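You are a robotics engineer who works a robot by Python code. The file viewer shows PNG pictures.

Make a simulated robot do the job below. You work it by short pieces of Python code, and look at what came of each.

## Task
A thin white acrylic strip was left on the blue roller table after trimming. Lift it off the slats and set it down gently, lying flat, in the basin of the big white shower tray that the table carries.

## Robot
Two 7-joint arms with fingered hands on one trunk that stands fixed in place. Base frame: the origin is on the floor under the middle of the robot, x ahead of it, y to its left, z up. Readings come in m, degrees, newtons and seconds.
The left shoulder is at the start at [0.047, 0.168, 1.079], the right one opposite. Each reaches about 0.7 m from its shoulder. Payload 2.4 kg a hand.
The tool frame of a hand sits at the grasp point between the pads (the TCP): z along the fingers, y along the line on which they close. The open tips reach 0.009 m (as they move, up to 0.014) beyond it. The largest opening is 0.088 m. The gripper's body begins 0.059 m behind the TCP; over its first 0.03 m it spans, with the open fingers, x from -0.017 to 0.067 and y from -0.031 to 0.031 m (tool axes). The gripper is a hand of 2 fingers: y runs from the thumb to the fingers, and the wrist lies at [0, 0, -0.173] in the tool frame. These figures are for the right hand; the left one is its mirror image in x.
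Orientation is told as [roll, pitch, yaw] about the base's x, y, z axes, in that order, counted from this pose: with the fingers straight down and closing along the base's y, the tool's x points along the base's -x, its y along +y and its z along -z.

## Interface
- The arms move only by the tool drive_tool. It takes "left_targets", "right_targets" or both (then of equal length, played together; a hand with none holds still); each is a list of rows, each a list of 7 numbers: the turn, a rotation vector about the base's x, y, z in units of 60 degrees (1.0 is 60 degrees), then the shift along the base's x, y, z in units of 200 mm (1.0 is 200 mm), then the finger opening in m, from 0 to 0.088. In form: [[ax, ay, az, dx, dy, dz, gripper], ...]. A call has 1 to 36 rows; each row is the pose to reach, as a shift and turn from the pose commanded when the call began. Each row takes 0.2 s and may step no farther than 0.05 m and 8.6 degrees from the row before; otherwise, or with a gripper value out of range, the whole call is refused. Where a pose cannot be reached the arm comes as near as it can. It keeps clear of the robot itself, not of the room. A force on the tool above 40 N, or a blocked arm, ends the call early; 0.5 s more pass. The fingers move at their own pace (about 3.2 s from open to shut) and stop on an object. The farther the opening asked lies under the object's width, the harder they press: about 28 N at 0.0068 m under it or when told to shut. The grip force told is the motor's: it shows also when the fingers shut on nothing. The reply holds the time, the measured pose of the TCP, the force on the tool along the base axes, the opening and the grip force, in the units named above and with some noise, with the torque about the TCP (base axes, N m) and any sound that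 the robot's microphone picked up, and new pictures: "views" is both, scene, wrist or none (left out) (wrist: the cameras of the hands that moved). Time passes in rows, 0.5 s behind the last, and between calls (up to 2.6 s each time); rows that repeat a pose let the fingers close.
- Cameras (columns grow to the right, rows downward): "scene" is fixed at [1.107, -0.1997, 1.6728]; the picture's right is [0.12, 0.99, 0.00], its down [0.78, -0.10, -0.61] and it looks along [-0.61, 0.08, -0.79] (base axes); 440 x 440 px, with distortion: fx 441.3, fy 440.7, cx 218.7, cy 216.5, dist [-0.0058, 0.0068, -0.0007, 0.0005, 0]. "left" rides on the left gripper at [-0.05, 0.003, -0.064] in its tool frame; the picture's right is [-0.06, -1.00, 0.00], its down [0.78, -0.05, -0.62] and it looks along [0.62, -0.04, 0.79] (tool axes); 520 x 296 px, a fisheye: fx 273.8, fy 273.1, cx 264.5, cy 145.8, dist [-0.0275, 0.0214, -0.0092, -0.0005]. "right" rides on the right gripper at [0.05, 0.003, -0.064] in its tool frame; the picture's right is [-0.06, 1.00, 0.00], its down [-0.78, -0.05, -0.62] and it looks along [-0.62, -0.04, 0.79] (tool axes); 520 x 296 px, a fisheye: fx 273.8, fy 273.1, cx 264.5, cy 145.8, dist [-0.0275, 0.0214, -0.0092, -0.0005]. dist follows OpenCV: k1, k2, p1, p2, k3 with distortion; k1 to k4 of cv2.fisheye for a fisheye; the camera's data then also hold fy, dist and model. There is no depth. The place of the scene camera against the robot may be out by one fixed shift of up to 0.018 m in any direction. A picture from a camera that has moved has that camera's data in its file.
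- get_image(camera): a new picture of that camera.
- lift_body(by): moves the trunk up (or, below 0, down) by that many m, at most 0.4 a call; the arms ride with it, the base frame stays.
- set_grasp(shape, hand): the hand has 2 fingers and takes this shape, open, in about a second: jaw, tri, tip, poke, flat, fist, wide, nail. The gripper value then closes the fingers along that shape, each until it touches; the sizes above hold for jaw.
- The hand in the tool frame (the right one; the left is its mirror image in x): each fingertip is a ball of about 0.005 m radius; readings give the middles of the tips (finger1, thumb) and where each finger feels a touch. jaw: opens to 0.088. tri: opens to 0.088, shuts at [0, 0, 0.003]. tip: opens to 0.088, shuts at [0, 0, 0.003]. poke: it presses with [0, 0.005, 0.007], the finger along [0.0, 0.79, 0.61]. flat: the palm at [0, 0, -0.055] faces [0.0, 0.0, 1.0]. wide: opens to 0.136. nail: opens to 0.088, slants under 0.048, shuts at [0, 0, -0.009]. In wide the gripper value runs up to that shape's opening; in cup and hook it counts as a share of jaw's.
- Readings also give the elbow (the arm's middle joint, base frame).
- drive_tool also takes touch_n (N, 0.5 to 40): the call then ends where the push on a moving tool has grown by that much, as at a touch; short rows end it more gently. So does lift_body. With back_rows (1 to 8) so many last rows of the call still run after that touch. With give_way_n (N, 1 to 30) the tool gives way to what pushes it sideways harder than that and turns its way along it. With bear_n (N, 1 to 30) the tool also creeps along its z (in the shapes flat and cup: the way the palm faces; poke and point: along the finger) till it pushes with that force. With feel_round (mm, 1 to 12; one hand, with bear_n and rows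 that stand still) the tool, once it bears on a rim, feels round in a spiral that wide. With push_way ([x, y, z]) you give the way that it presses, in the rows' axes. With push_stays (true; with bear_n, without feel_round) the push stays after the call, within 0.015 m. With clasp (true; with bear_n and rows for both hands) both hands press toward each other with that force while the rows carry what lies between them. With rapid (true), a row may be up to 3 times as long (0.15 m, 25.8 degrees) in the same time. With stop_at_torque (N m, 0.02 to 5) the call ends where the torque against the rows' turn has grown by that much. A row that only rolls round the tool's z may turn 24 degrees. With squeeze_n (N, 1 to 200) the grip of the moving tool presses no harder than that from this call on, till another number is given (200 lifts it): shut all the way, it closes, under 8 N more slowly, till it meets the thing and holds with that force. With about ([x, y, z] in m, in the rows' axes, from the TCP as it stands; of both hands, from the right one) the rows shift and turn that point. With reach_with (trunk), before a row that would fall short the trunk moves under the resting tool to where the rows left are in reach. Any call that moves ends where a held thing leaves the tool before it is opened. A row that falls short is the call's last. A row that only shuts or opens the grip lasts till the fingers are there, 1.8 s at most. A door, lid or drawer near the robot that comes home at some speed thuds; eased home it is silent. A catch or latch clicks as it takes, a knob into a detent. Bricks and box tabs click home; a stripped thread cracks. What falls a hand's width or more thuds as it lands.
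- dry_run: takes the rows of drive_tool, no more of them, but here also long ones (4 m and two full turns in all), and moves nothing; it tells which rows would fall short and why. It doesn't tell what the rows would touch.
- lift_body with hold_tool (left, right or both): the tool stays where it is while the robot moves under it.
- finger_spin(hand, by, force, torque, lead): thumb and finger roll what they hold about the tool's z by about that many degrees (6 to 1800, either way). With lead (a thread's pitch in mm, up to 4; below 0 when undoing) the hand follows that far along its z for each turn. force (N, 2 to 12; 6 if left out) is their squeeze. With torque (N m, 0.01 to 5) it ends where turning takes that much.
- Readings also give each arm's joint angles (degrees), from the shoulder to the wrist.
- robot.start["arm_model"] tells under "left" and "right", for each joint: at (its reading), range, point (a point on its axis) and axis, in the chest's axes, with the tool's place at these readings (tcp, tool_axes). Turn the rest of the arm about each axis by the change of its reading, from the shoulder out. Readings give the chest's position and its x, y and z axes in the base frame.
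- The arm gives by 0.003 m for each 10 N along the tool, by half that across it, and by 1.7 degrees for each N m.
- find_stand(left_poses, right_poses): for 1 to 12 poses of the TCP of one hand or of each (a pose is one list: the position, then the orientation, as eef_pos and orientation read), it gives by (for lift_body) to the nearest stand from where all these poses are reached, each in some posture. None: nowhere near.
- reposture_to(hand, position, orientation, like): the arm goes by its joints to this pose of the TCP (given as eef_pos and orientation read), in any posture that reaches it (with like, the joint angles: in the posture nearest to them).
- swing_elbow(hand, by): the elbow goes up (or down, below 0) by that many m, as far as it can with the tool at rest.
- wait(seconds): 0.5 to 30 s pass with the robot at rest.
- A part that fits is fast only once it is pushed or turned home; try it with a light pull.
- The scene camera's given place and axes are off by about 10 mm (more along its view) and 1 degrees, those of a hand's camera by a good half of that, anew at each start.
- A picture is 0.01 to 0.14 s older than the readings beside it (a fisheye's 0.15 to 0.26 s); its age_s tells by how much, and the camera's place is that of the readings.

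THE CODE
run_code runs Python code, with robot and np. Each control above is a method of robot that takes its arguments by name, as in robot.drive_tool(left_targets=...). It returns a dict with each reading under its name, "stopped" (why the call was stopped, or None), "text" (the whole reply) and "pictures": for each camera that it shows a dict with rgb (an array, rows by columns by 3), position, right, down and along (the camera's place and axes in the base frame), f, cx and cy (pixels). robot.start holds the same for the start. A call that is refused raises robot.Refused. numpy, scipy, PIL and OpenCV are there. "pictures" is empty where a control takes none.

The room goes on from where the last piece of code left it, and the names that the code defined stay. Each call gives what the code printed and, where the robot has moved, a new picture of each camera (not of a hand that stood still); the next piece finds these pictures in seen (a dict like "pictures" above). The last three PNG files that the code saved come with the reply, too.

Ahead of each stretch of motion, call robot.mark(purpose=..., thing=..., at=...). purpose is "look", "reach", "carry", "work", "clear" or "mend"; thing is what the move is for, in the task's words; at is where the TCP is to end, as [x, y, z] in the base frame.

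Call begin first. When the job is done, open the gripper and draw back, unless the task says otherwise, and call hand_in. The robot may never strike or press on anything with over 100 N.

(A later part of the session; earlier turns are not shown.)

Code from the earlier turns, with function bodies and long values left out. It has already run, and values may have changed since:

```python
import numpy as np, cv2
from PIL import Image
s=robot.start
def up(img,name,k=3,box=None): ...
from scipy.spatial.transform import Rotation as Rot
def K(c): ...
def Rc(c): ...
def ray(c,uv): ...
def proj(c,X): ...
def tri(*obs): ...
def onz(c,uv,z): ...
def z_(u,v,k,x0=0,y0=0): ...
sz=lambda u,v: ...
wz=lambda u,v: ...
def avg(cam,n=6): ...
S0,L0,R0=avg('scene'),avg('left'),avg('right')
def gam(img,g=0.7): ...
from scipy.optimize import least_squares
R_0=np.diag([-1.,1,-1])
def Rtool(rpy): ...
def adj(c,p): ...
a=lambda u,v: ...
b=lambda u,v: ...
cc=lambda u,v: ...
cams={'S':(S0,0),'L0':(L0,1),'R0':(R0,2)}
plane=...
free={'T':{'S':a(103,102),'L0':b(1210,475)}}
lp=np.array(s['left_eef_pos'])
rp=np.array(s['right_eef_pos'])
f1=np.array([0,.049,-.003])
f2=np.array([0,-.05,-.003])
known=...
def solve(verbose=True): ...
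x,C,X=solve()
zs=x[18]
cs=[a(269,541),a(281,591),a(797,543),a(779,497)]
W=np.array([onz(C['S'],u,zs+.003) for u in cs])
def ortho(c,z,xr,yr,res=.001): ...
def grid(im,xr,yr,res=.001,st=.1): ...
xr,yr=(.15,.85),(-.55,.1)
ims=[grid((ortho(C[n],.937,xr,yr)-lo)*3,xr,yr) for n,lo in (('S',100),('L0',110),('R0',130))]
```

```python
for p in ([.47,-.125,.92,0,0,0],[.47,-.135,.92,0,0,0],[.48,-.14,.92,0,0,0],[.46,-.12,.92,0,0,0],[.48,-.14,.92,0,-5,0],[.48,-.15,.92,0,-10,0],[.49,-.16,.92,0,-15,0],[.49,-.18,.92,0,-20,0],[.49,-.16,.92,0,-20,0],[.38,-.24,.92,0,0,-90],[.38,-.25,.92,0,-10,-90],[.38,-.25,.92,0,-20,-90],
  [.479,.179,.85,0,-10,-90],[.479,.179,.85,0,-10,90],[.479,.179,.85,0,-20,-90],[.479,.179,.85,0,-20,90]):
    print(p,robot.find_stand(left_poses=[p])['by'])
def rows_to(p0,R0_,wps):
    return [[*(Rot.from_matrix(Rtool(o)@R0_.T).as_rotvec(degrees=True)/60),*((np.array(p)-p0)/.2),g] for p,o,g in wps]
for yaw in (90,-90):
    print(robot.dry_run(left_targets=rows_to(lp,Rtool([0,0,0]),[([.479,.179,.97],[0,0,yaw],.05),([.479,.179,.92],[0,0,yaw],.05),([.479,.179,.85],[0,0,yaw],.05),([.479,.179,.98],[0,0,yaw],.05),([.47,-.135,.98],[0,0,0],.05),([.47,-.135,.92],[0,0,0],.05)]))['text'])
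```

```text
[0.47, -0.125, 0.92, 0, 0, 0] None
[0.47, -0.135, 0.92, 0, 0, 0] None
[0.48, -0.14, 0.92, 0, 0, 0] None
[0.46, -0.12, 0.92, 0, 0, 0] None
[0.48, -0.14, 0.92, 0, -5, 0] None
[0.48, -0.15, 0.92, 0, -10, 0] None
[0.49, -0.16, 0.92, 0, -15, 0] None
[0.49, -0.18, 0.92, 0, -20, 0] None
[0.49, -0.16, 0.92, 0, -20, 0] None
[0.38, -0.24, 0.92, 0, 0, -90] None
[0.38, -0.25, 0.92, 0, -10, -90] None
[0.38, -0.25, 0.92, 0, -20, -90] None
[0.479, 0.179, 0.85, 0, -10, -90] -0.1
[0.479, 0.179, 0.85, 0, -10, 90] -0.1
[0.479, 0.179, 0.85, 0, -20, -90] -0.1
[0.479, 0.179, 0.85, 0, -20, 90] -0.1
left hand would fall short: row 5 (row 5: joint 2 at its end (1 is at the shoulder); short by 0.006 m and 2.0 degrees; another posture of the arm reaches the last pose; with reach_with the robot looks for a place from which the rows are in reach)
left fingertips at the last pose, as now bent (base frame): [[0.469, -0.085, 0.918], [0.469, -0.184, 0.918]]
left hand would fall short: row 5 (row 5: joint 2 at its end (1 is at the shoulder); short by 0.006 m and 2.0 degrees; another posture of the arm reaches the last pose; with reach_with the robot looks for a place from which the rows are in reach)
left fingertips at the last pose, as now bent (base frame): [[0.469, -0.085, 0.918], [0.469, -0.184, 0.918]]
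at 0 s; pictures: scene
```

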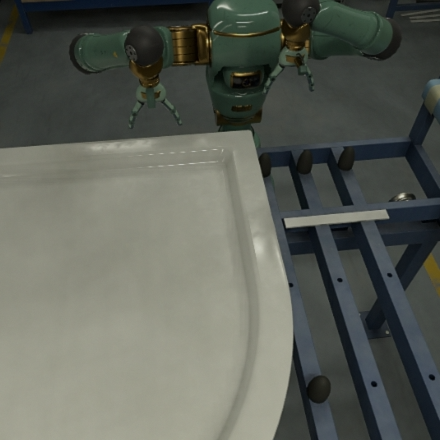

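```python
def dr(wps,p0=lp,o0=[0,0,0]):
    try: return robot.dry_run(left_targets=rows_to(p0,Rtool(o0),wps))['text']
    except robot.Refused as e: return 'REF '+str(e)
for p,o in (([.47,-.125],[0,0,0]),([.48,-.135],[0,0,0]),([.49,-.135],[0,0,0]),([.50,-.135],[0,0,0]),([.48,-.15],[0,0,0]),([.50,-.15],[0,0,0]),([.52,-.15],[0,0,0]),([.50,-.17],[0,0,0]),([.50,-.15],[0,-10,0]),([.52,-.15],[0,-15,0]),([.48,-.15],[-5,0,0]),([.38,-.25],[0,-20,-90]),([.42,-.25],[0,-30,-90])):
    print(p,o,dr([([.479,.179,.97],[0,o[1],-90],.05),([.479,.179,.85],[0,o[1],-90],.05),([.479,.179,.98],[0,o[1],-90],.05),([*p,.97],o,.05),([*p,.92],o,.05)]))
M=s['arm_model']['left']
def fk(q,r=s):
    Rm=np.eye(3);t=np.zeros(3);pts=[]
    for i in range(7):
        p=np.array(M['point'][i]);ax=np.array(M['axis'][i]);pts.append(Rm@p+t)
        Ri=Rot.from_rotvec(ax/np.linalg.norm(ax)*np.radians(q[i]-M['at'][i])).as_matrix()
        t=t+Rm@(p-Ri@p);Rm=Rm@Ri
    A=np.array(r['chest axes']).T;c=np.array(r['chest position'])
    return A@(Rm@np.array(M['tcp'])+t)+c,A@Rm@np.array(M['tool_axes']).T,np.array(pts)@A.T+c
print(fk(M['at']))
```

```text
[0.47, -0.125] [0, 0, 0] every row is in reach
left fingertips at the last pose, as now bent (base frame): [[0.469, -0.075, 0.918], [0.469, -0.174, 0.918]]
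[0.48, -0.135] [0, 0, 0] left hand would fall short: row 4, 5 (row 4: joint 2 at its end (1 is at the shoulder); short by 0.016 m and 4.0 degrees; no clear posture reaches the last pose from here; it does with the tool turned by [-11.0, -11.0, 0.0] degrees about the base axes; with reach_with the robot looks for a place from which the rows are in reach)
left fingertips at the last pose, as now bent (base frame): [[0.479, -0.085, 0.918], [0.479, -0.184, 0.918]]
[0.49, -0.135] [0, 0, 0] left hand would fall short: row 4, 5 (row 4: joint 2 at its end (1 is at the shoulder); short by 0.029 m and 8.0 degrees; no clear posture reaches the last pose from here; it does with the tool turned by [0.0, -30.0, 0.0] degrees about the base axes; with reach_with the robot looks for a place from which the rows are in reach)
left fingertips at the last pose, as now bent (base frame): [[0.489, -0.085, 0.918], [0.489, -0.184, 0.918]]
[0.5, -0.135] [0, 0, 0] left hand would fall short: row 4, 5 (row 4: joint 2 at its end (1 is at the shoulder); short by 0.043 m and 12.0 degrees; no clear posture reaches the last pose from here; it does with the tool turned by [0.0, -30.0, 0.0] degrees about the base axes; with reach_with the robot looks for a place from which the rows are in reach)
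left fingertips at the last pose, as now bent (base frame): [[0.499, -0.085, 0.918], [0.499, -0.184, 0.918]]
[0.48, -0.15] [0, 0, 0] left hand would fall short: row 4, 5 (row 4: joint 2 at its end (1 is at the shoulder); short by 0.03 m and 8.0 degrees; no clear posture reaches the last pose from here; it does with the tool turned by [0.0, -30.0, 0.0] degrees about the base axes; with reach_with the robot looks for a place from which the rows are in reach)
left fingertips at the last pose, as now bent (base frame): [[0.479, -0.1, 0.918], [0.479, -0.199, 0.918]]
[0.5, -0.15] [0, 0, 0] left hand would fall short: row 4, 5 (row 4: joint 2 at its end (1 is at the shoulder); short by 0.057 m and 15.0 degrees; no clear posture reaches the last pose from here; it does with the tool turned by [0.0, -30.0, 0.0] degrees about the base axes; with reach_with the robot looks for a place from which the rows are in reach)
left fingertips at the last pose, as now bent (base frame): [[0.499, -0.1, 0.918], [0.499, -0.199, 0.918]]
[0.52, -0.15] [0, 0, 0] left hand would fall short: row 4, 5 (row 4: the arm is stretched; short by 0.081 m and 21.0 degrees; no clear posture reaches the last pose from here; it does with the tool turned by [-21.0, -21.0, 0.0] degrees about the base axes; with reach_with the robot looks for a place from which the rows are in reach)
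left fingertips at the last pose, as now bent (base frame): [[0.519, -0.1, 0.918], [0.519, -0.199, 0.918]]
[0.5, -0.17] [0, 0, 0] left hand would fall short: row 4, 5 (row 4: joint 2 at its end (1 is at the shoulder); short by 0.073 m and 18.0 degrees; no clear posture reaches the last pose from here; it does with the tool turned by [-21.0, -21.0, 0.0] degrees about the base axes; with reach_with the robot looks for a place from which the rows are in reach)
left fingertips at the last pose, as now bent (base frame): [[0.499, -0.12, 0.918], [0.499, -0.219, 0.918]]
[0.5, -0.15] [0, -10, 0] left hand would fall short: row 4, 5 (row 4: joint 2 at its end (1 is at the shoulder); short by 0.016 m and 4.0 degrees; no clear posture reaches the last pose from here; it does with the tool turned by [-10.0, -11.0, -2.0] degrees about the base axes; with reach_with the robot looks for a place from which the rows are in reach)
left fingertips at the last pose, as now bent (base frame): [[0.499, -0.1, 0.918], [0.499, -0.199, 0.918]]
[0.52, -0.15] [0, -15, 0] left hand would fall short: row 4, 5 (row 4: joint 2 at its end (1 is at the shoulder); short by 0.019 m and 5.0 degrees; no clear posture reaches the last pose from here; it does with the tool turned by [0.0, -30.0, 0.0] degrees about the base axes; with reach_with the robot looks for a place from which the rows are in reach)
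left fingertips at the last pose, as now bent (base frame): [[0.519, -0.1, 0.918], [0.519, -0.199, 0.918]]
[0.48, -0.15] [-5, 0, 0] left hand would fall short: row 4, 5 (row 4: joint 2 at its end (1 is at the shoulder); short by 0.018 m and 5.0 degrees; no clear posture reaches the last pose from here; it does with the tool turned by [-11.0, -11.0, 1.0] degrees about the base axes; with reach_with the robot looks for a place from which the rows are in reach)
left fingertips at the last pose, as now bent (base frame): [[0.479, -0.1, 0.914], [0.479, -0.199, 0.922]]
[0.38, -0.25] [0, -20, -90] left hand would fall short: row 4, 5 (row 4: the arm would meet the other arm; short by 0.061 m and 0.0 degrees; the last pose is in reach with the trunk moved by 0.05 m; with reach_with the robot looks for a place from which the rows are in reach)
left fingertips at the last pose, as now bent (base frame): [[0.428, -0.25, 0.918], [0.329, -0.25, 0.918]]
[0.42, -0.25] [0, -30, -90] left hand would fall short: row 4, 5 (row 4: the arm would meet the other arm; short by 0.025 m and 0.0 degrees; another posture of the arm reaches the last pose; with reach_with the robot looks for a place from which the rows are in reach)
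left fingertips at the last pose, as now bent (base frame): [[0.468, -0.25, 0.918], [0.369, -0.25, 0.918]]
(array([0.34904162, 0.04896303, 1.14274169]), array([[-1.00005580e+00, -2.66060000e-04,  2.91539000e-03],
       [-2.18770000e-04,  1.00000040e+00,  2.06890000e-04],
       [-2.91553000e-03,  1.26220000e-04, -1.00005615e+00]]), array([[0.04589983, 0.10290159, 1.07928917],
       [0.04589983, 0.16700159, 1.07933404],
       [0.11201806, 0.20138029, 1.11144291],
       [0.27279796, 0.25762214, 1.19849397],
       [0.31232518, 0.19829098, 1.243704  ],
       [0.34855417, 0.04894071, 1.31579157],
       [0.34868836, 0.04897956, 1.26082869]]))
at 0 s; pictures: scene
```

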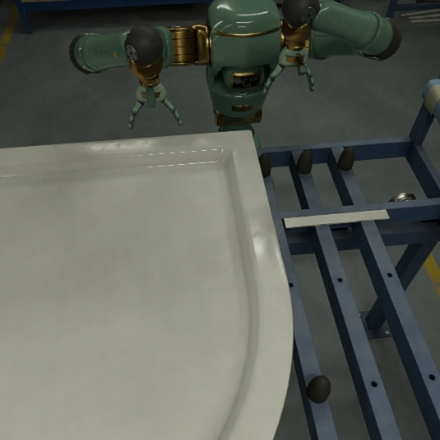

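```python
for z in (.75,.85,.92,1.0,1.1):
    print(z,[(xx,robot.find_stand(left_poses=[[xx,.168,z,0,0,0]])['by']) for xx in (.40,.45,.48,.5,.52,.54,.56,.58,.6,.63)])
for xx in (.55,.57,.58,.6,.62):
    print(xx,dr([([xx,.168,.92],[0,0,0],.05)]))
for p,o in (([.48,-.15],[0,-10,0]),([.485,-.16],[0,-10,0]),([.485,-.16],[0,-15,0]),([.49,-.175],[0,-15,0]),([.49,-.175],[0,-20,0]),([.455,-.145],[0,0,0]),([.45,-.155],[0,0,0])):
    print(p,o,dr([([.479,.179,.97],[0,o[1],-90],.05),([.479,.179,.85],[0,o[1],-90],.05),([.479,.179,.98],[0,o[1],-90],.05),([*p,.965],o,.05),([*p,.92],o,.05)]))
```

```text
0.75 [(0.4, 0.0), (0.45, -0.1), (0.48, -0.1), (0.5, -0.2), (0.52, -0.2), (0.54, -0.2), (0.56, -0.3), (0.58, -0.3), (0.6, None), (0.63, None)]
0.85 [(0.4, 0.0), (0.45, 0.0), (0.48, -0.1), (0.5, -0.1), (0.52, -0.1), (0.54, -0.1), (0.56, -0.2), (0.58, None), (0.6, None), (0.63, None)]
0.92 [(0.4, 0.0), (0.45, 0.0), (0.48, 0.0), (0.5, 0.0), (0.52, 0.0), (0.54, 0.0), (0.56, None), (0.58, None), (0.6, None), (0.63, None)]
1.0 [(0.4, 0.0), (0.45, 0.0), (0.48, 0.0), (0.5, 0.0), (0.52, 0.0), (0.54, None), (0.56, None), (0.58, None), (0.6, None), (0.63, None)]
1.1 [(0.4, 0.0), (0.45, 0.1), (0.48, 0.1), (0.5, 0.1), (0.52, 0.1), (0.54, None), (0.56, None), (0.58, None), (0.6, None), (0.63, None)]
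0.55 every row is in reach
left fingertips at the last pose, as now bent (base frame): [[0.549, 0.218, 0.918], [0.549, 0.119, 0.918]]
0.57 every row is in reach
left fingertips at the last pose, as now bent (base frame): [[0.569, 0.218, 0.918], [0.569, 0.119, 0.918]]
0.58 left hand would fall short: row 1 (row 1: the arm is stretched; short by 0.015 m and 0.0 degrees; no clear posture reaches the last pose from here; it does with the tool turned by [21.0, -21.0, 0.0] degrees about the base axes; with reach_with the robot looks for a place from which the rows are in reach)
left fingertips at the last pose, as now bent (base frame): [[0.579, 0.218, 0.918], [0.579, 0.119, 0.918]]
0.6 left hand would fall short: row 1 (row 1: the arm is stretched; short by 0.043 m and 0.0 degrees; no clear posture reaches the last pose from here; it does with the tool turned by [0.0, -30.0, 0.0] degrees about the base axes; with reach_with the robot looks for a place from which the rows are in reach)
left fingertips at the last pose, as now bent (base frame): [[0.599, 0.218, 0.918], [0.599, 0.119, 0.918]]
0.62 left hand would fall short: row 1 (row 1: the arm is stretched; short by 0.075 m and 0.0 degrees; no clear posture reaches the last pose from here; it does with the tool turned by [0.0, -30.0, 0.0] degrees about the base axes; with reach_with the robot looks for a place from which the rows are in reach)
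left fingertips at the last pose, as now bent (base frame): [[0.619, 0.218, 0.918], [0.619, 0.119, 0.918]]
[0.48, -0.15] [0, -10, 0] every row is in reach
left fingertips at the last pose, as now bent (base frame): [[0.479, -0.1, 0.918], [0.479, -0.199, 0.918]]
[0.485, -0.16] [0, -10, 0] left hand would fall short: row 4, 5 (row 4: joint 2 at its end (1 is at the shoulder); short by 0.011 m and 3.0 degrees; no clear posture reaches the last pose from here; it does with the tool turned by [-10.0, -11.0, -2.0] degrees about the base axes; with reach_with the robot looks for a place from which the rows are in reach)
left fingertips at the last pose, as now bent (base frame): [[0.484, -0.11, 0.918], [0.484, -0.209, 0.918]]
[0.485, -0.16] [0, -15, 0] every row is in reach
left fingertips at the last pose, as now bent (base frame): [[0.484, -0.11, 0.918], [0.484, -0.209, 0.918]]
[0.49, -0.175] [0, -15, 0] left hand would fall short: row 4, 5 (row 4: joint 2 at its end (1 is at the shoulder); short by 0.016 m and 4.0 degrees; no clear posture reaches the last pose from here; it does with the tool turned by [-10.0, -11.0, -3.0] degrees about the base axes; with reach_with the robot looks for a place from which the rows are in reach)
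left fingertips at the last pose, as now bent (base frame): [[0.489, -0.125, 0.918], [0.489, -0.224, 0.918]]
[0.49, -0.175] [0, -20, 0] left hand would fall short: row 4, 5 (row 4: joint 2 at its end (1 is at the shoulder); short by 0.007 m and 2.0 degrees; no clear posture reaches the last pose from here; it does with the tool turned by [-14.0, 0.0, -5.0] degrees about the base axes; with reach_with the robot looks for a place from which the rows are in reach)
left fingertips at the last pose, as now bent (base frame): [[0.49, -0.125, 0.918], [0.49, -0.224, 0.918]]
[0.455, -0.145] [0, 0, 0] every row is in reach
left fingertips at the last pose, as now bent (base frame): [[0.454, -0.095, 0.918], [0.454, -0.194, 0.918]]
[0.45, -0.155] [0, 0, 0] left hand would fall short: row 4 (row 4: joint 2 at its end (1 is at the shoulder); short by 0.003 m and 1.0 degrees; another posture of the arm reaches the last pose; with reach_with the robot looks for a place from which the rows are in reach)
left fingertips at the last pose, as now bent (base frame): [[0.449, -0.105, 0.918], [0.449, -0.204, 0.918]]
at 0 s; pictures: scene
```

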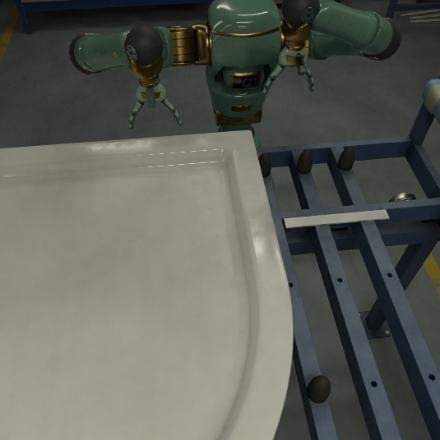

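```python
from scipy.spatial.transform import Slerp
print('post foot',onz(C['S'],a(915,172),zs))
cmd={'p':lp.copy(),'R':Rtool([0,0,0])}
def mk(poses):
    return [[*(Rot.from_matrix(Rm@cmd['R'].T).as_rotvec(degrees=True)/60).tolist(),*((np.array(p)-cmd['p'])/.2).tolist(),float(g)] for p,Rm,g in poses]
def ease(t): return t*t*(3-2*t)
def line(p,o,g,n):
    sl=Slerp([0,1],Rot.from_matrix([cmd['R'],Rtool(o)]))
    return [(cmd['p']+(np.array(p)-cmd['p'])*ease(i/n),sl(ease(i/n)).as_matrix(),g) for i in range(1,n+1)]
def go(poses,**kw):
    r=robot.drive_tool(left_targets=mk(poses),**kw)
    if r['stopped']: cmd['p']=np.array(r['left_eef_pos']);cmd['R']=Rtool(r['left_orientation'])
    else: cmd['p']=np.array(poses[-1][0]);cmd['R']=poses[-1][1]
    print('\n'.join(l for l in r['text'].split('\n') if not l.startswith('right_')));return r
hov=[.479,.168,.90]
ps=line(hov,[0,-10,90],.044,17)
t=robot.dry_run(left_targets=mk(ps))['text'];print(t)
if 'every row' in t:
    robot.mark(purpose='reach',thing='white acrylic strip',at=hov)
    robot.set_grasp(shape='nail',hand='left')
    r1=go(ps)
    S1,L1=avg('scene'),avg('left')
    up(gam(L1['rgb']),'l.png',3); up(gam(S1['rgb']),'s.png',7,(270,110,410,250))
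```

```text
post foot [0.238  0.474  0.8402]
every row is in reach
left fingertips at the last pose, as now bent (base frame): [[0.429, 0.17, 0.898], [0.528, 0.17, 0.898]]
clock: 5.4
left_eef_pos: [0.478, 0.1693, 0.9025]
left_orientation: [0.3, -9.9, 90.0]
left_contact_force: [0.0, 0.6, 0.3]
left_wrist_torque: [-0.02, 0.0, -0.03]
left_grip_width: 0.0419
left_grip_force: 0.1
left_shape: nail
left_fingertips: [[-0.0003, 0.027, -0.0085], [-0.0004, -0.0278, -0.0089]]
left_joint angles: [108.6, 33.8, -110.4, 82.5, -84.8, 85.3, 46.6]
left_elbow: [0.2832, 0.2962, 1.12]
left joints allow a turn about the tool's z of: [210.0, -120.0]
trunk travel left (down, up): [-0.31, 0.54]
chest position: [0.0316, -0.0009, 1.0794]
chest axes: [[0.9936, 0.0, -0.1128], [0.0, 1.0, 0.0004], [0.1128, -0.0004, 0.9936]]
at 5 s; pictures: scene, left, l.png, s.png
```

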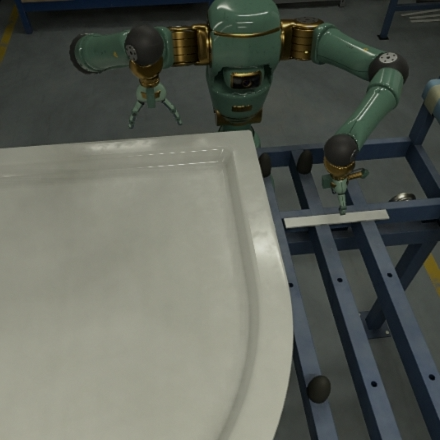

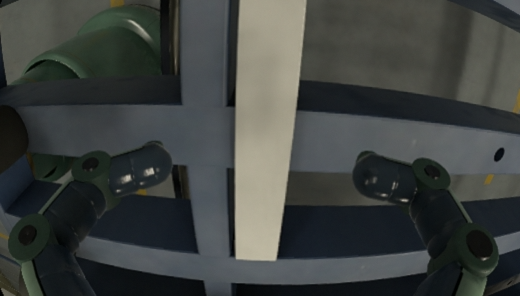

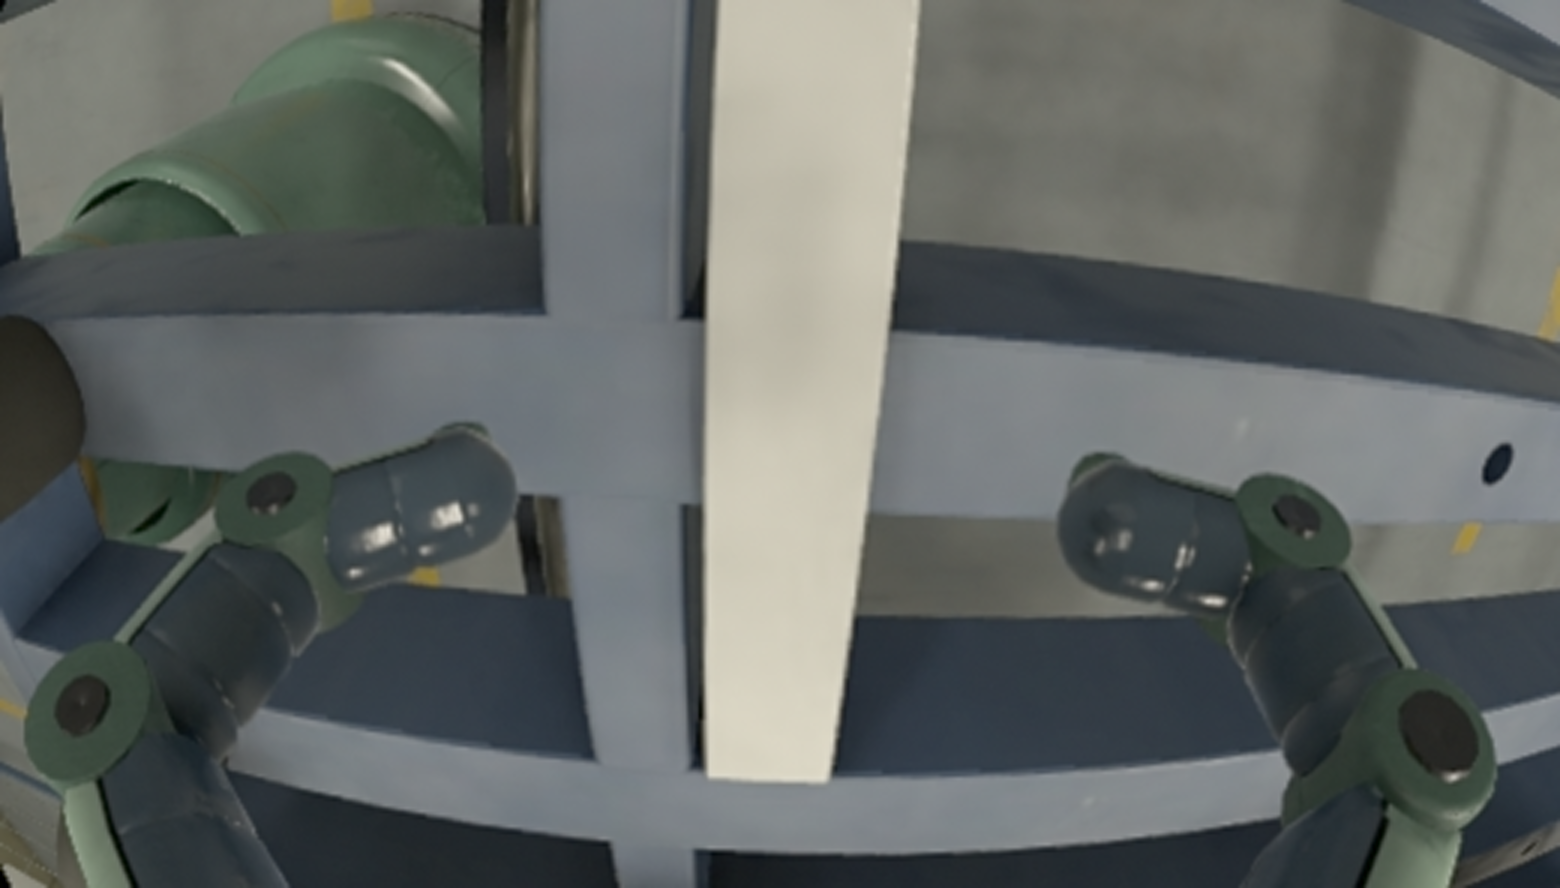

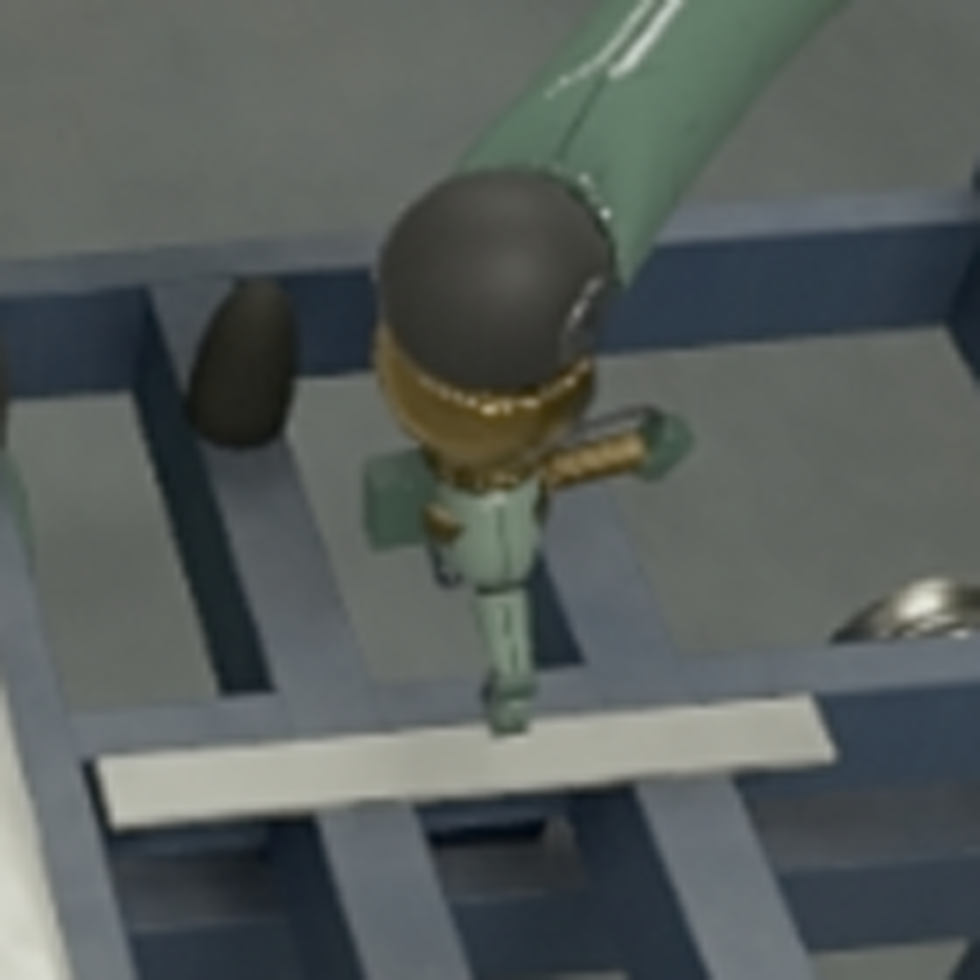

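```python
d=lambda u,v:z_(u,v,3)
cams['L1']=(L1,1)
plane['H']['L1']=d(561,497);plane['I']['L1']=d(546,316);plane['E']['L1']=d(1497,463)
plane.pop('J');plane.pop('K')
free['c1']={'S':a(269,541),'L1':d(708,777)};free['c2']={'S':a(281,590),'L1':d(829,782)}
p1=np.array(r1['left_eef_pos']);Rt=Rtool(r1['left_orientation'])
print('tcp from camera mean',np.array(L1['position'])-Rt@np.array([-.05,.003,-.064]), np.array(L0['position'])-R_0@np.array([-.05,.003,-.064]))
known+= [(p1+Rt@np.array([0,.027,-.0087]),'L1',d(457,496),3),(p1+Rt@np.array([0,-.0278,-.0087]),'L1',d(1122,527),3),(p1+Rt@np.array([0,-.0278,-.0087]),'S',z_(509,714,7,270,110),1)]
x,C,X=solve(); zs=x[18]
W=np.array([onz(C['S'],u,zs+.003) for u in cs]);print(W,W.mean(0))
for u in [(717,5),(920,5),(707,320),(890,330),(705,500),(868,514),(680,318),(681,503),(686,20),(540,20)]:
    print(u,onz(C['L1'],d(*u),zs+.003),onz(C['L1'],d(*u),zs))
up(gam(L1['rgb']),'l.png',5,(90,90,440,230))
```

```text
tcp from camera mean [0.47606486 0.17105055 0.90194194] [0.3547 0.0493 1.1421]
cost 16.981249671427214 n 48 zs 0.840059326695105 0.0011359441452702844
[[ 0.0153  0.007  -0.0074  0.0026 -0.0047 -0.0204]
 [ 0.0044 -0.0093  0.0023  0.0025  0.001   0.0115]
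 [-0.0016  0.0014  0.0077 -0.0087  0.0034 -0.0157]]
{'A': [0.2231, 0.1242, 0.8401], 'B': [0.2233, 0.1594, 0.8401], 'C': [0.2235, 0.239, 0.8401], 'D': [0.2232, 0.2754, 0.8401], 'E': [0.6487, 0.1395, 0.8401], 'F': [0.6484, 0.2541, 0.8401], 'G': [0.878, 0.2527, 0.8401], 'H': [0.4376, 0.1227, 0.8401], 'I': [0.4378, 0.158, 0.8401], 'T': [0.2341, -0.0004, 0.936], 'c1': [0.4645, 0.0508, 0.8451], 'c2': [0.4926, 0.0499, 0.8444]}
[ 0.4 -0.1  0.2 -0.   0.4  0.   0.2  0.  -0.  -0.4 -0.  -0.2 -0.1  0.2
 -0.1  0.1  0.8  0.7  0.3 -0.1 -0.4  0.2  0.   0.3 -0.  -0.3  0.1 -0.2
 -0.3  0.2  0.3  0.2  0.9  0.3 -0.1  0.3 -0.3  0.5 -0.6  0.  -0.1 -0.2
 -0.5 -0.4 -0.2 -0.2  0.2  0.4 -0.1  0.1 -0.3 -0.6  0.2 -0.1 -0.3  0.3
  1.1  1.  -0.8 -0.3  0.2 -0.3  0.1 -0.8  0.  -1.1 -0.2  0.  -0.9 -0.
  0.4  0.7  0.4  0.2 -1.7 -1.9]
[[0.462  0.0512 0.8431]
 [0.4932 0.0504 0.8431]
 [0.4931 0.3109 0.8431]
 [0.4635 0.3126 0.8431]] [0.47795  0.181275 0.8431  ]
(717, 5) [0.4651 0.208  0.8431] [0.4648 0.2081 0.8401]
(920, 5) [0.4939 0.2099 0.8431] [0.4943 0.21   0.8401]
(707, 320) [0.465  0.1592 0.8431] [0.4647 0.1581 0.8401]
(890, 330) [0.4937 0.1591 0.8431] [0.4942 0.158  0.8401]
(705, 500) [0.4648 0.1259 0.8431] [0.4645 0.1239 0.8401]
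(868, 514) [0.4935 0.1245 0.8431] [0.4939 0.1225 0.8401]
(680, 318) [0.4607 0.1594 0.8431] [0.4603 0.1583 0.8401]
(681, 503) [0.4605 0.125  0.8431] [0.4601 0.123  0.8401]
(686, 20) [0.4607 0.2057 0.8431] [0.4603 0.2058 0.8401]
(540, 20) [0.4389 0.2063 0.8431] [0.438  0.2063 0.8401]
at 5 s; pictures: l.png
```

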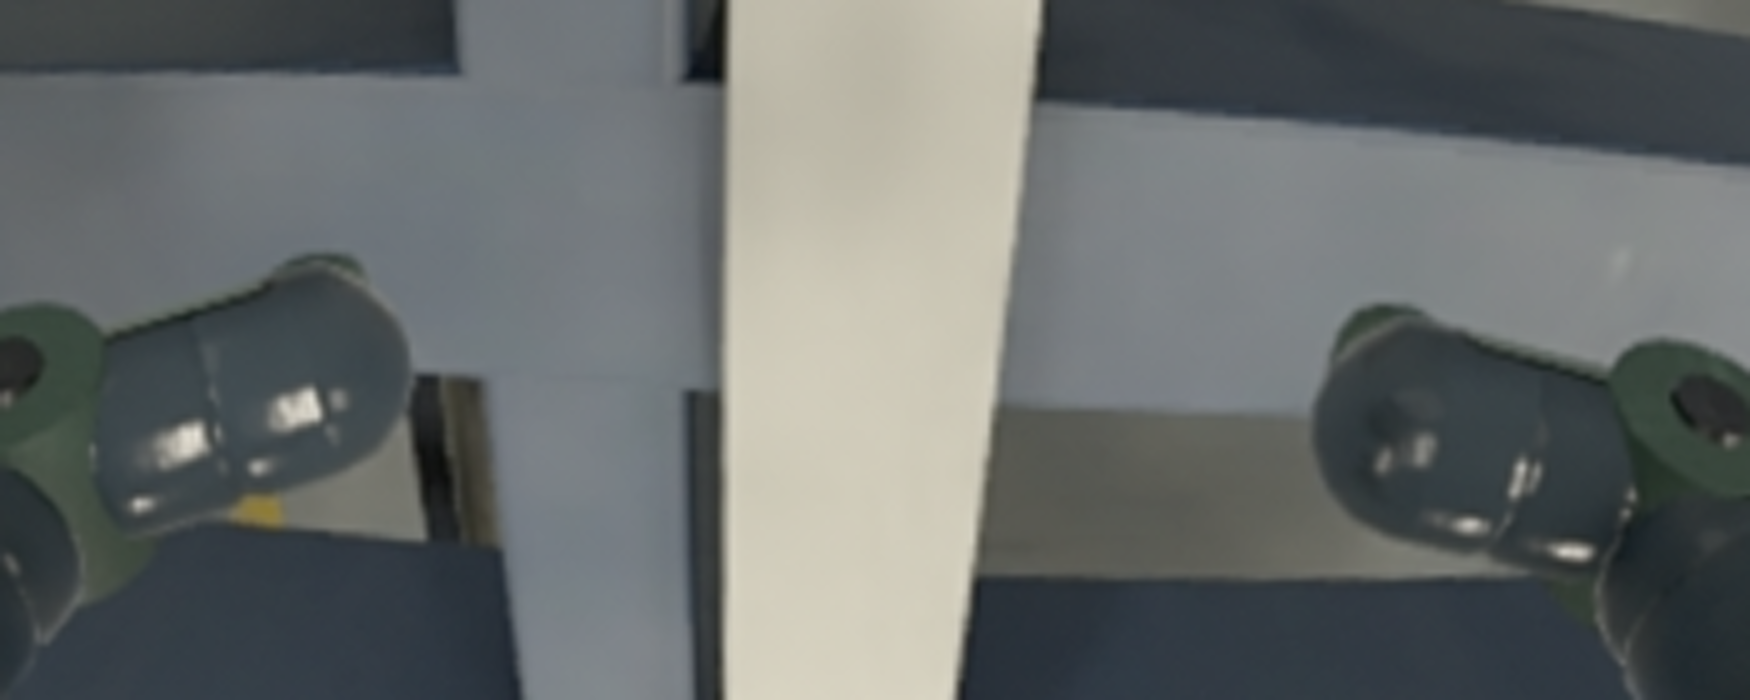

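```python
Rg=cmd['R'].copy(); p0=cmd['p'].copy()
tgt=np.array([.4797,.1765,.845])
ps=[(p0+(tgt-p0)*np.array([min(1,i/8),min(1,i/8),i/11]),Rg,.044) for i in range(1,12)]
ps+=[(tgt-[0,0,.0008*i],Rg,.044) for i in range(1,16)]
robot.mark(purpose='reach',thing='white acrylic strip',at=[.479,.178,.838])
r2=go(ps,touch_n=2.0)
S2,L2=avg('scene'),avg('left')
up(gam(L2['rgb']),'l.png',3); up(gam(S2['rgb']),'s.png',7,(270,110,410,250))
```

```text
clock: 10.8
left_eef_pos: [0.4777, 0.1778, 0.8375]
left_orientation: [0.3, -9.9, 89.9]
left_contact_force: [0.9, -0.2, 0.0]
left_wrist_torque: [0.03, 0.02, -0.01]
left_grip_width: 0.0425
left_grip_force: 0.0
left_shape: nail
left_fingertips: [[-0.0003, 0.027, -0.0085], [-0.0004, -0.0278, -0.0089]]
left_touch: [[0.003, 0.0251, -0.0033], -]
left_joint angles: [100.9, 33.4, -112.5, 80.1, -89.6, 78.1, 46.6]
left_elbow: [0.2874, 0.2955, 1.0867]
left joints allow a turn about the tool's z of: [210.0, -120.0]
trunk travel left (down, up): [-0.309, 0.541]
chest position: [0.0316, -0.001, 1.0794]
chest axes: [[0.9936, 0.0, -0.1128], [0.0, 1.0, 0.0004], [0.1128, -0.0004, 0.9936]]
stopped in row 24 (left hand): the force on the tool changed by as much as was asked; the commanded pose now lies on the row's line, as far along as the tool got
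at 11 s; pictures: scene, left, l.png, s.png
```

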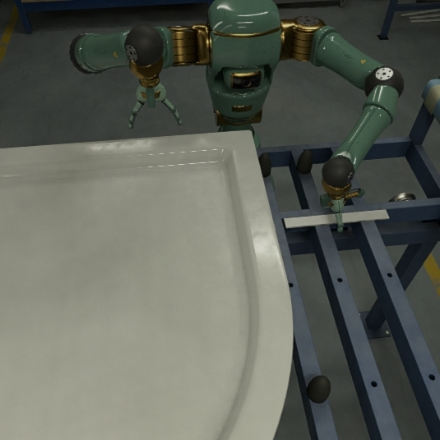

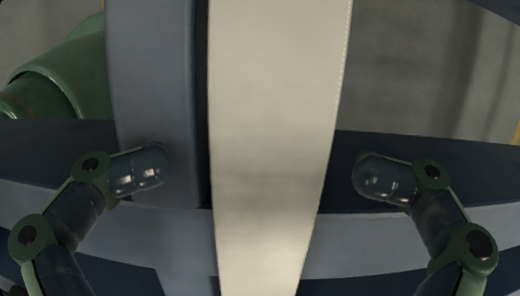

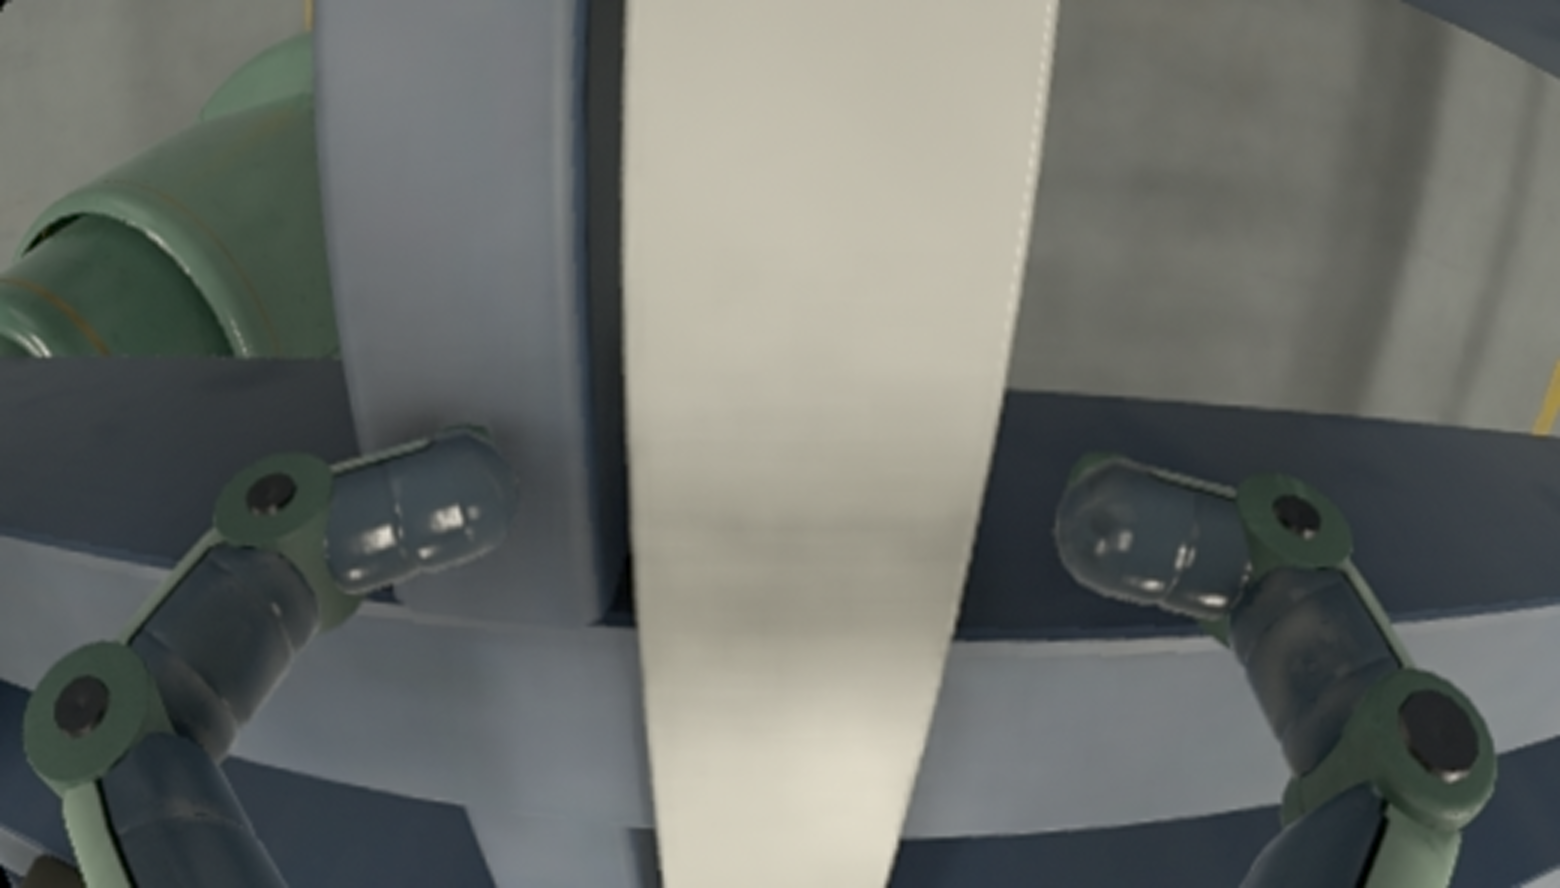

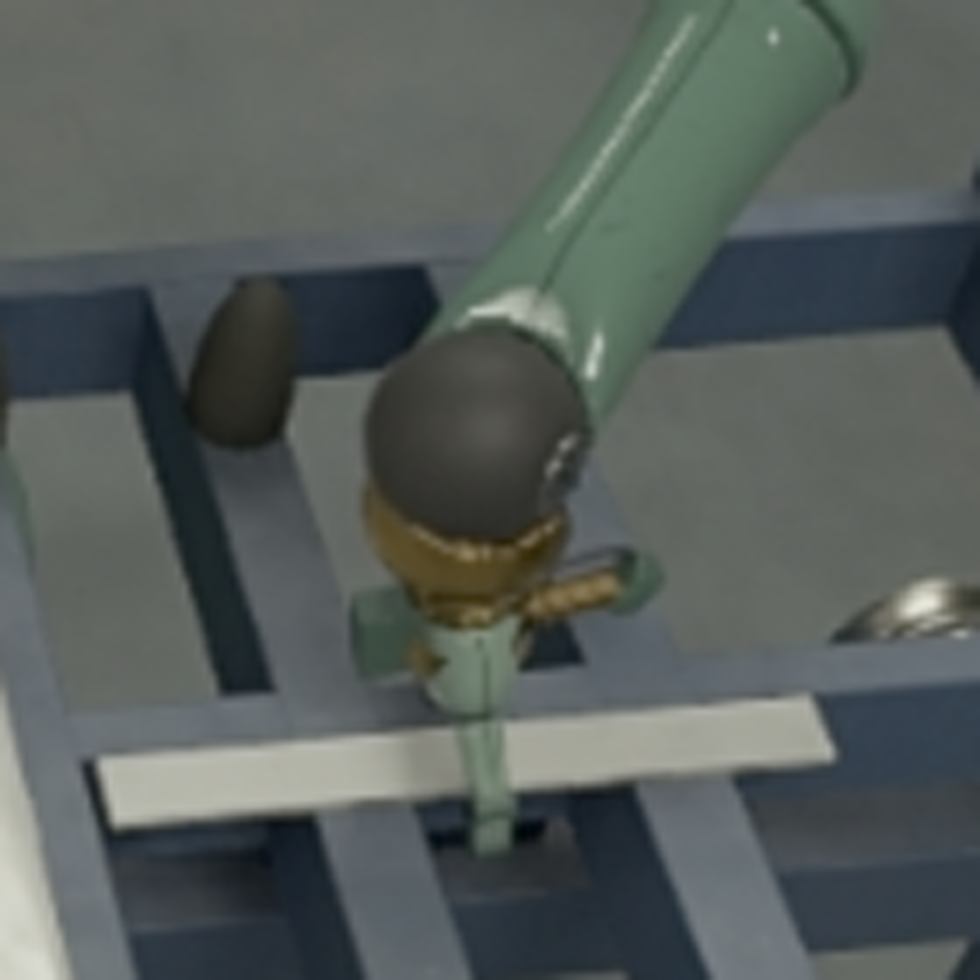

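```python
cmd['R']=Rg.copy()
robot.mark(purpose='reach',thing='white acrylic strip',at=[.478,.178,.837])
r3=go([(cmd['p'].copy(),Rg,0.0)],squeeze_n=6,bear_n=3)
S3,L3=avg('scene'),avg('left')
up(gam(L3['rgb']),'l.png',3); up(gam(S3['rgb']),'s.png',7,(270,110,410,250))
```

```text
clock: 13.2
left_eef_pos: [0.4784, 0.1777, 0.8359]
left_orientation: [0.2, -9.9, 90.0]
left_contact_force: [0.6, 0.4, 3.5]
left_wrist_torque: [-0.03, 0.04, 0.0]
left_grip_width: 0.0208
left_grip_force: 6.5
left_shape: nail
left_fingertips: [[0.0002, 0.0122, -0.0091], [0.0005, -0.0226, -0.0086]]
left_touch: [[0.0001, 0.0101, -0.0063], [-0.0011, -0.0187, -0.0084]]
left_joint angles: [100.6, 33.5, -112.6, 80.1, -89.8, 77.9, 46.6]
left_elbow: [0.2894, 0.2962, 1.0867]
left joints allow a turn about the tool's z of: [210.0, -120.0]
trunk travel left (down, up): [-0.309, 0.541]
chest position: [0.0313, -0.001, 1.0795]
chest axes: [[0.9936, 0.0001, -0.1125], [0.0, 1.0, 0.0004], [0.1125, -0.0004, 0.9936]]
at 13 s; pictures: scene, left, l.png, s.png
```

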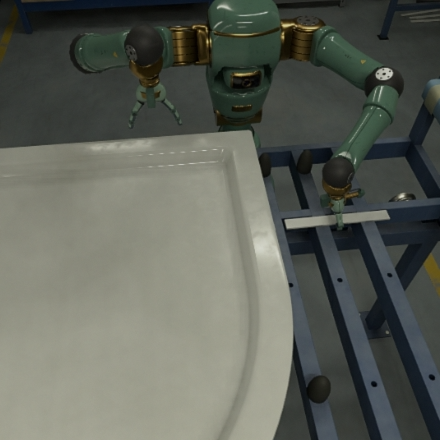

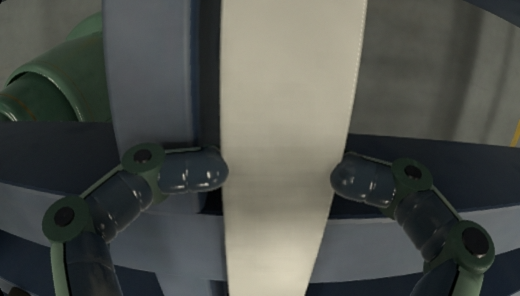

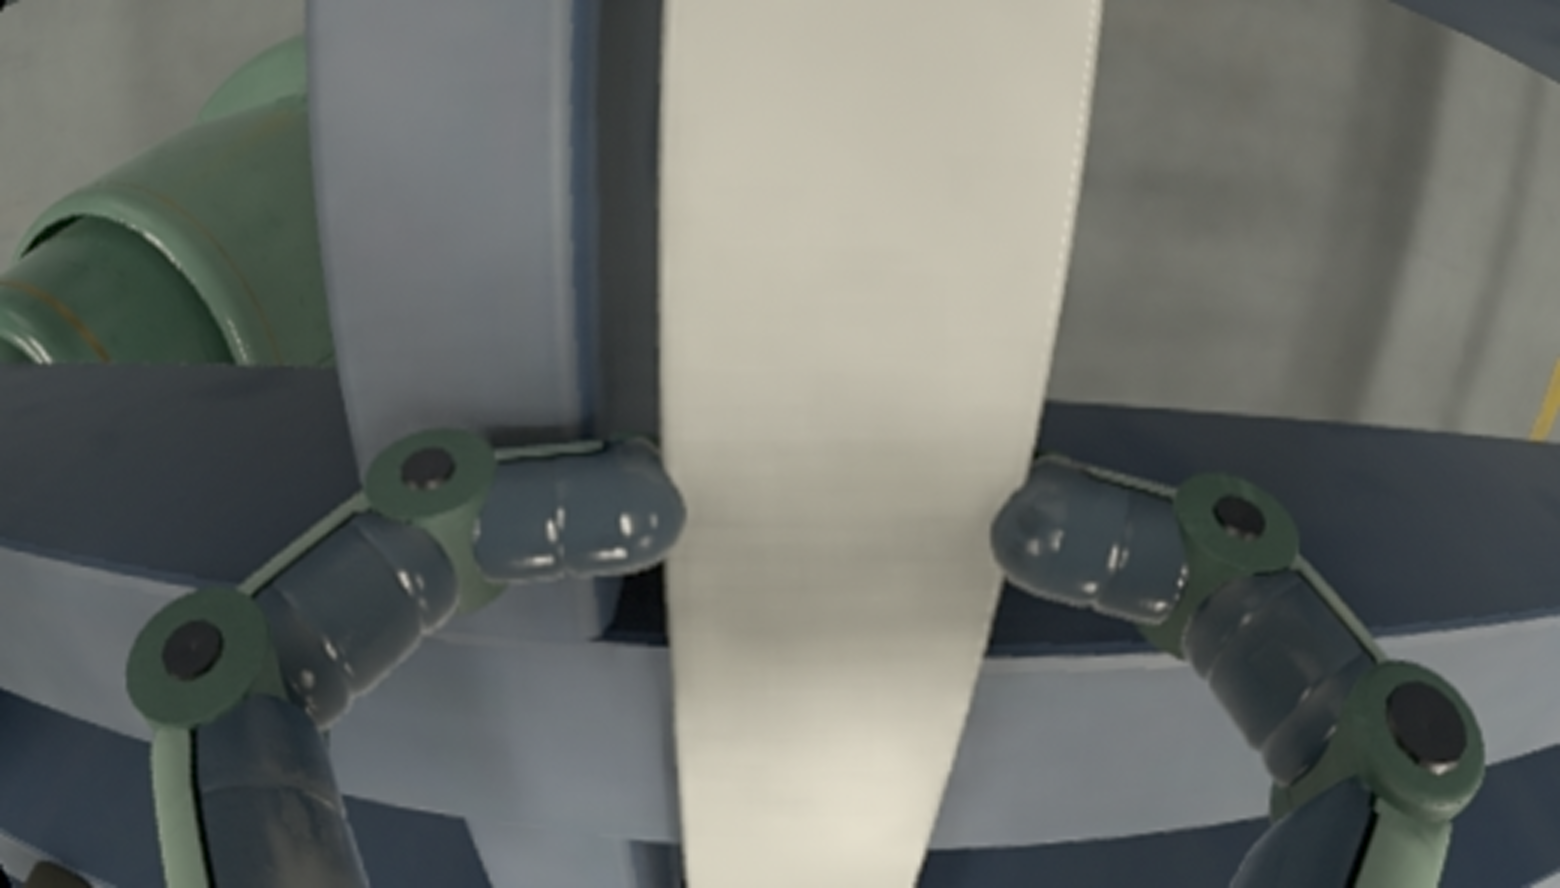

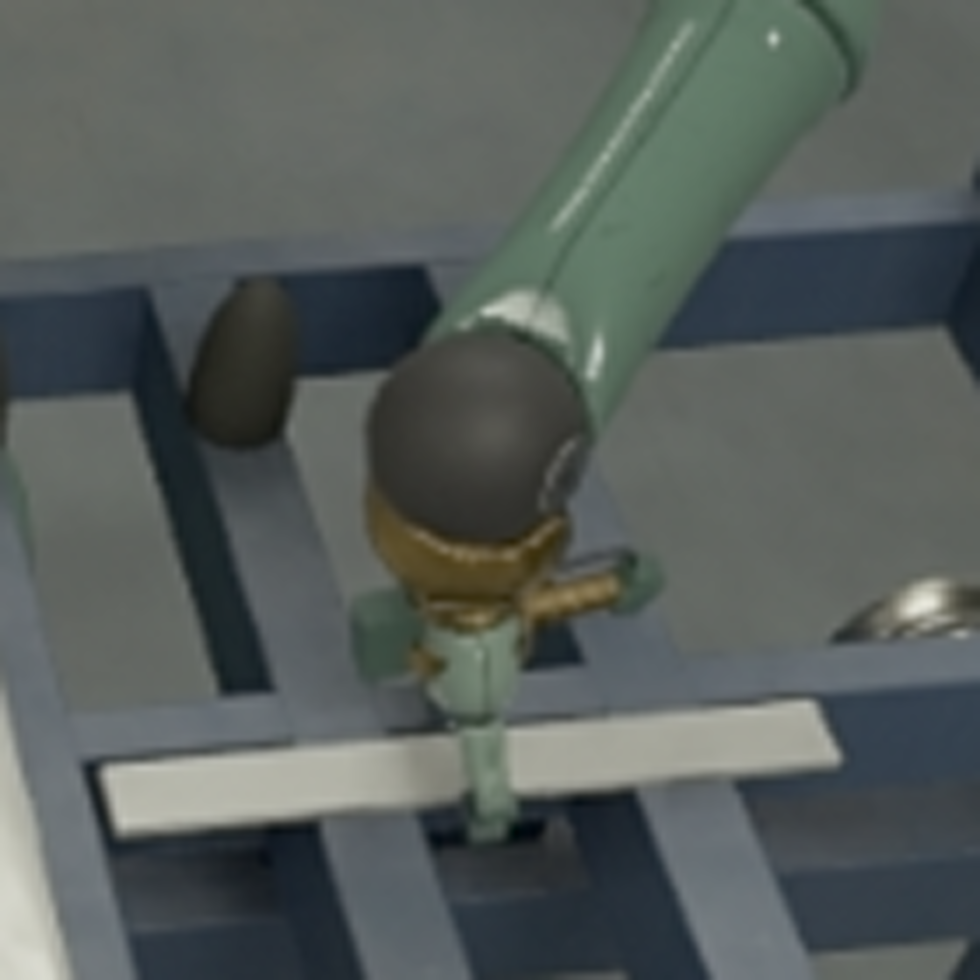

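```python
cmd['p']=np.array([.4782,.1777,.8355])
robot.mark(purpose='carry',thing='white acrylic strip',at=[.478,.178,.872])
r4=go([(cmd['p']+[0,0,h],Rg,0.0) for h in (.004,.012,.020,.028,.036)])
S4,L4=avg('scene'),avg('left')
up(gam(L4['rgb']),'l.png',3); up(gam(S4['rgb']),'s.png',7,(270,110,410,250))
```

```text
clock: 14.4
left_eef_pos: [0.478, 0.1779, 0.87]
left_orientation: [0.3, -9.9, 90.0]
left_contact_force: [-0.2, 0.0, 0.2]
left_wrist_torque: [-0.01, -0.01, -0.01]
left_grip_width: 0.0186
left_grip_force: 6.2
left_shape: nail
left_fingertips: [[0.0006, 0.0117, -0.008], [0.0005, -0.0226, -0.0086]]
left_touch: [[0.0004, 0.009, -0.0043], [-0.0012, -0.0197, -0.0027]]
left_joint angles: [104.5, 34.5, -111.0, 81.9, -87.8, 82.1, 46.3]
left_elbow: [0.2833, 0.2992, 1.1034]
left joints allow a turn about the tool's z of: [210.0, -120.0]
trunk travel left (down, up): [-0.309, 0.541]
chest position: [0.0316, -0.0009, 1.0794]
chest axes: [[0.9936, 0.0, -0.1128], [0.0, 1.0, 0.0004], [0.1128, -0.0004, 0.9936]]
at 14 s; pictures: scene, left, l.png, s.png
```

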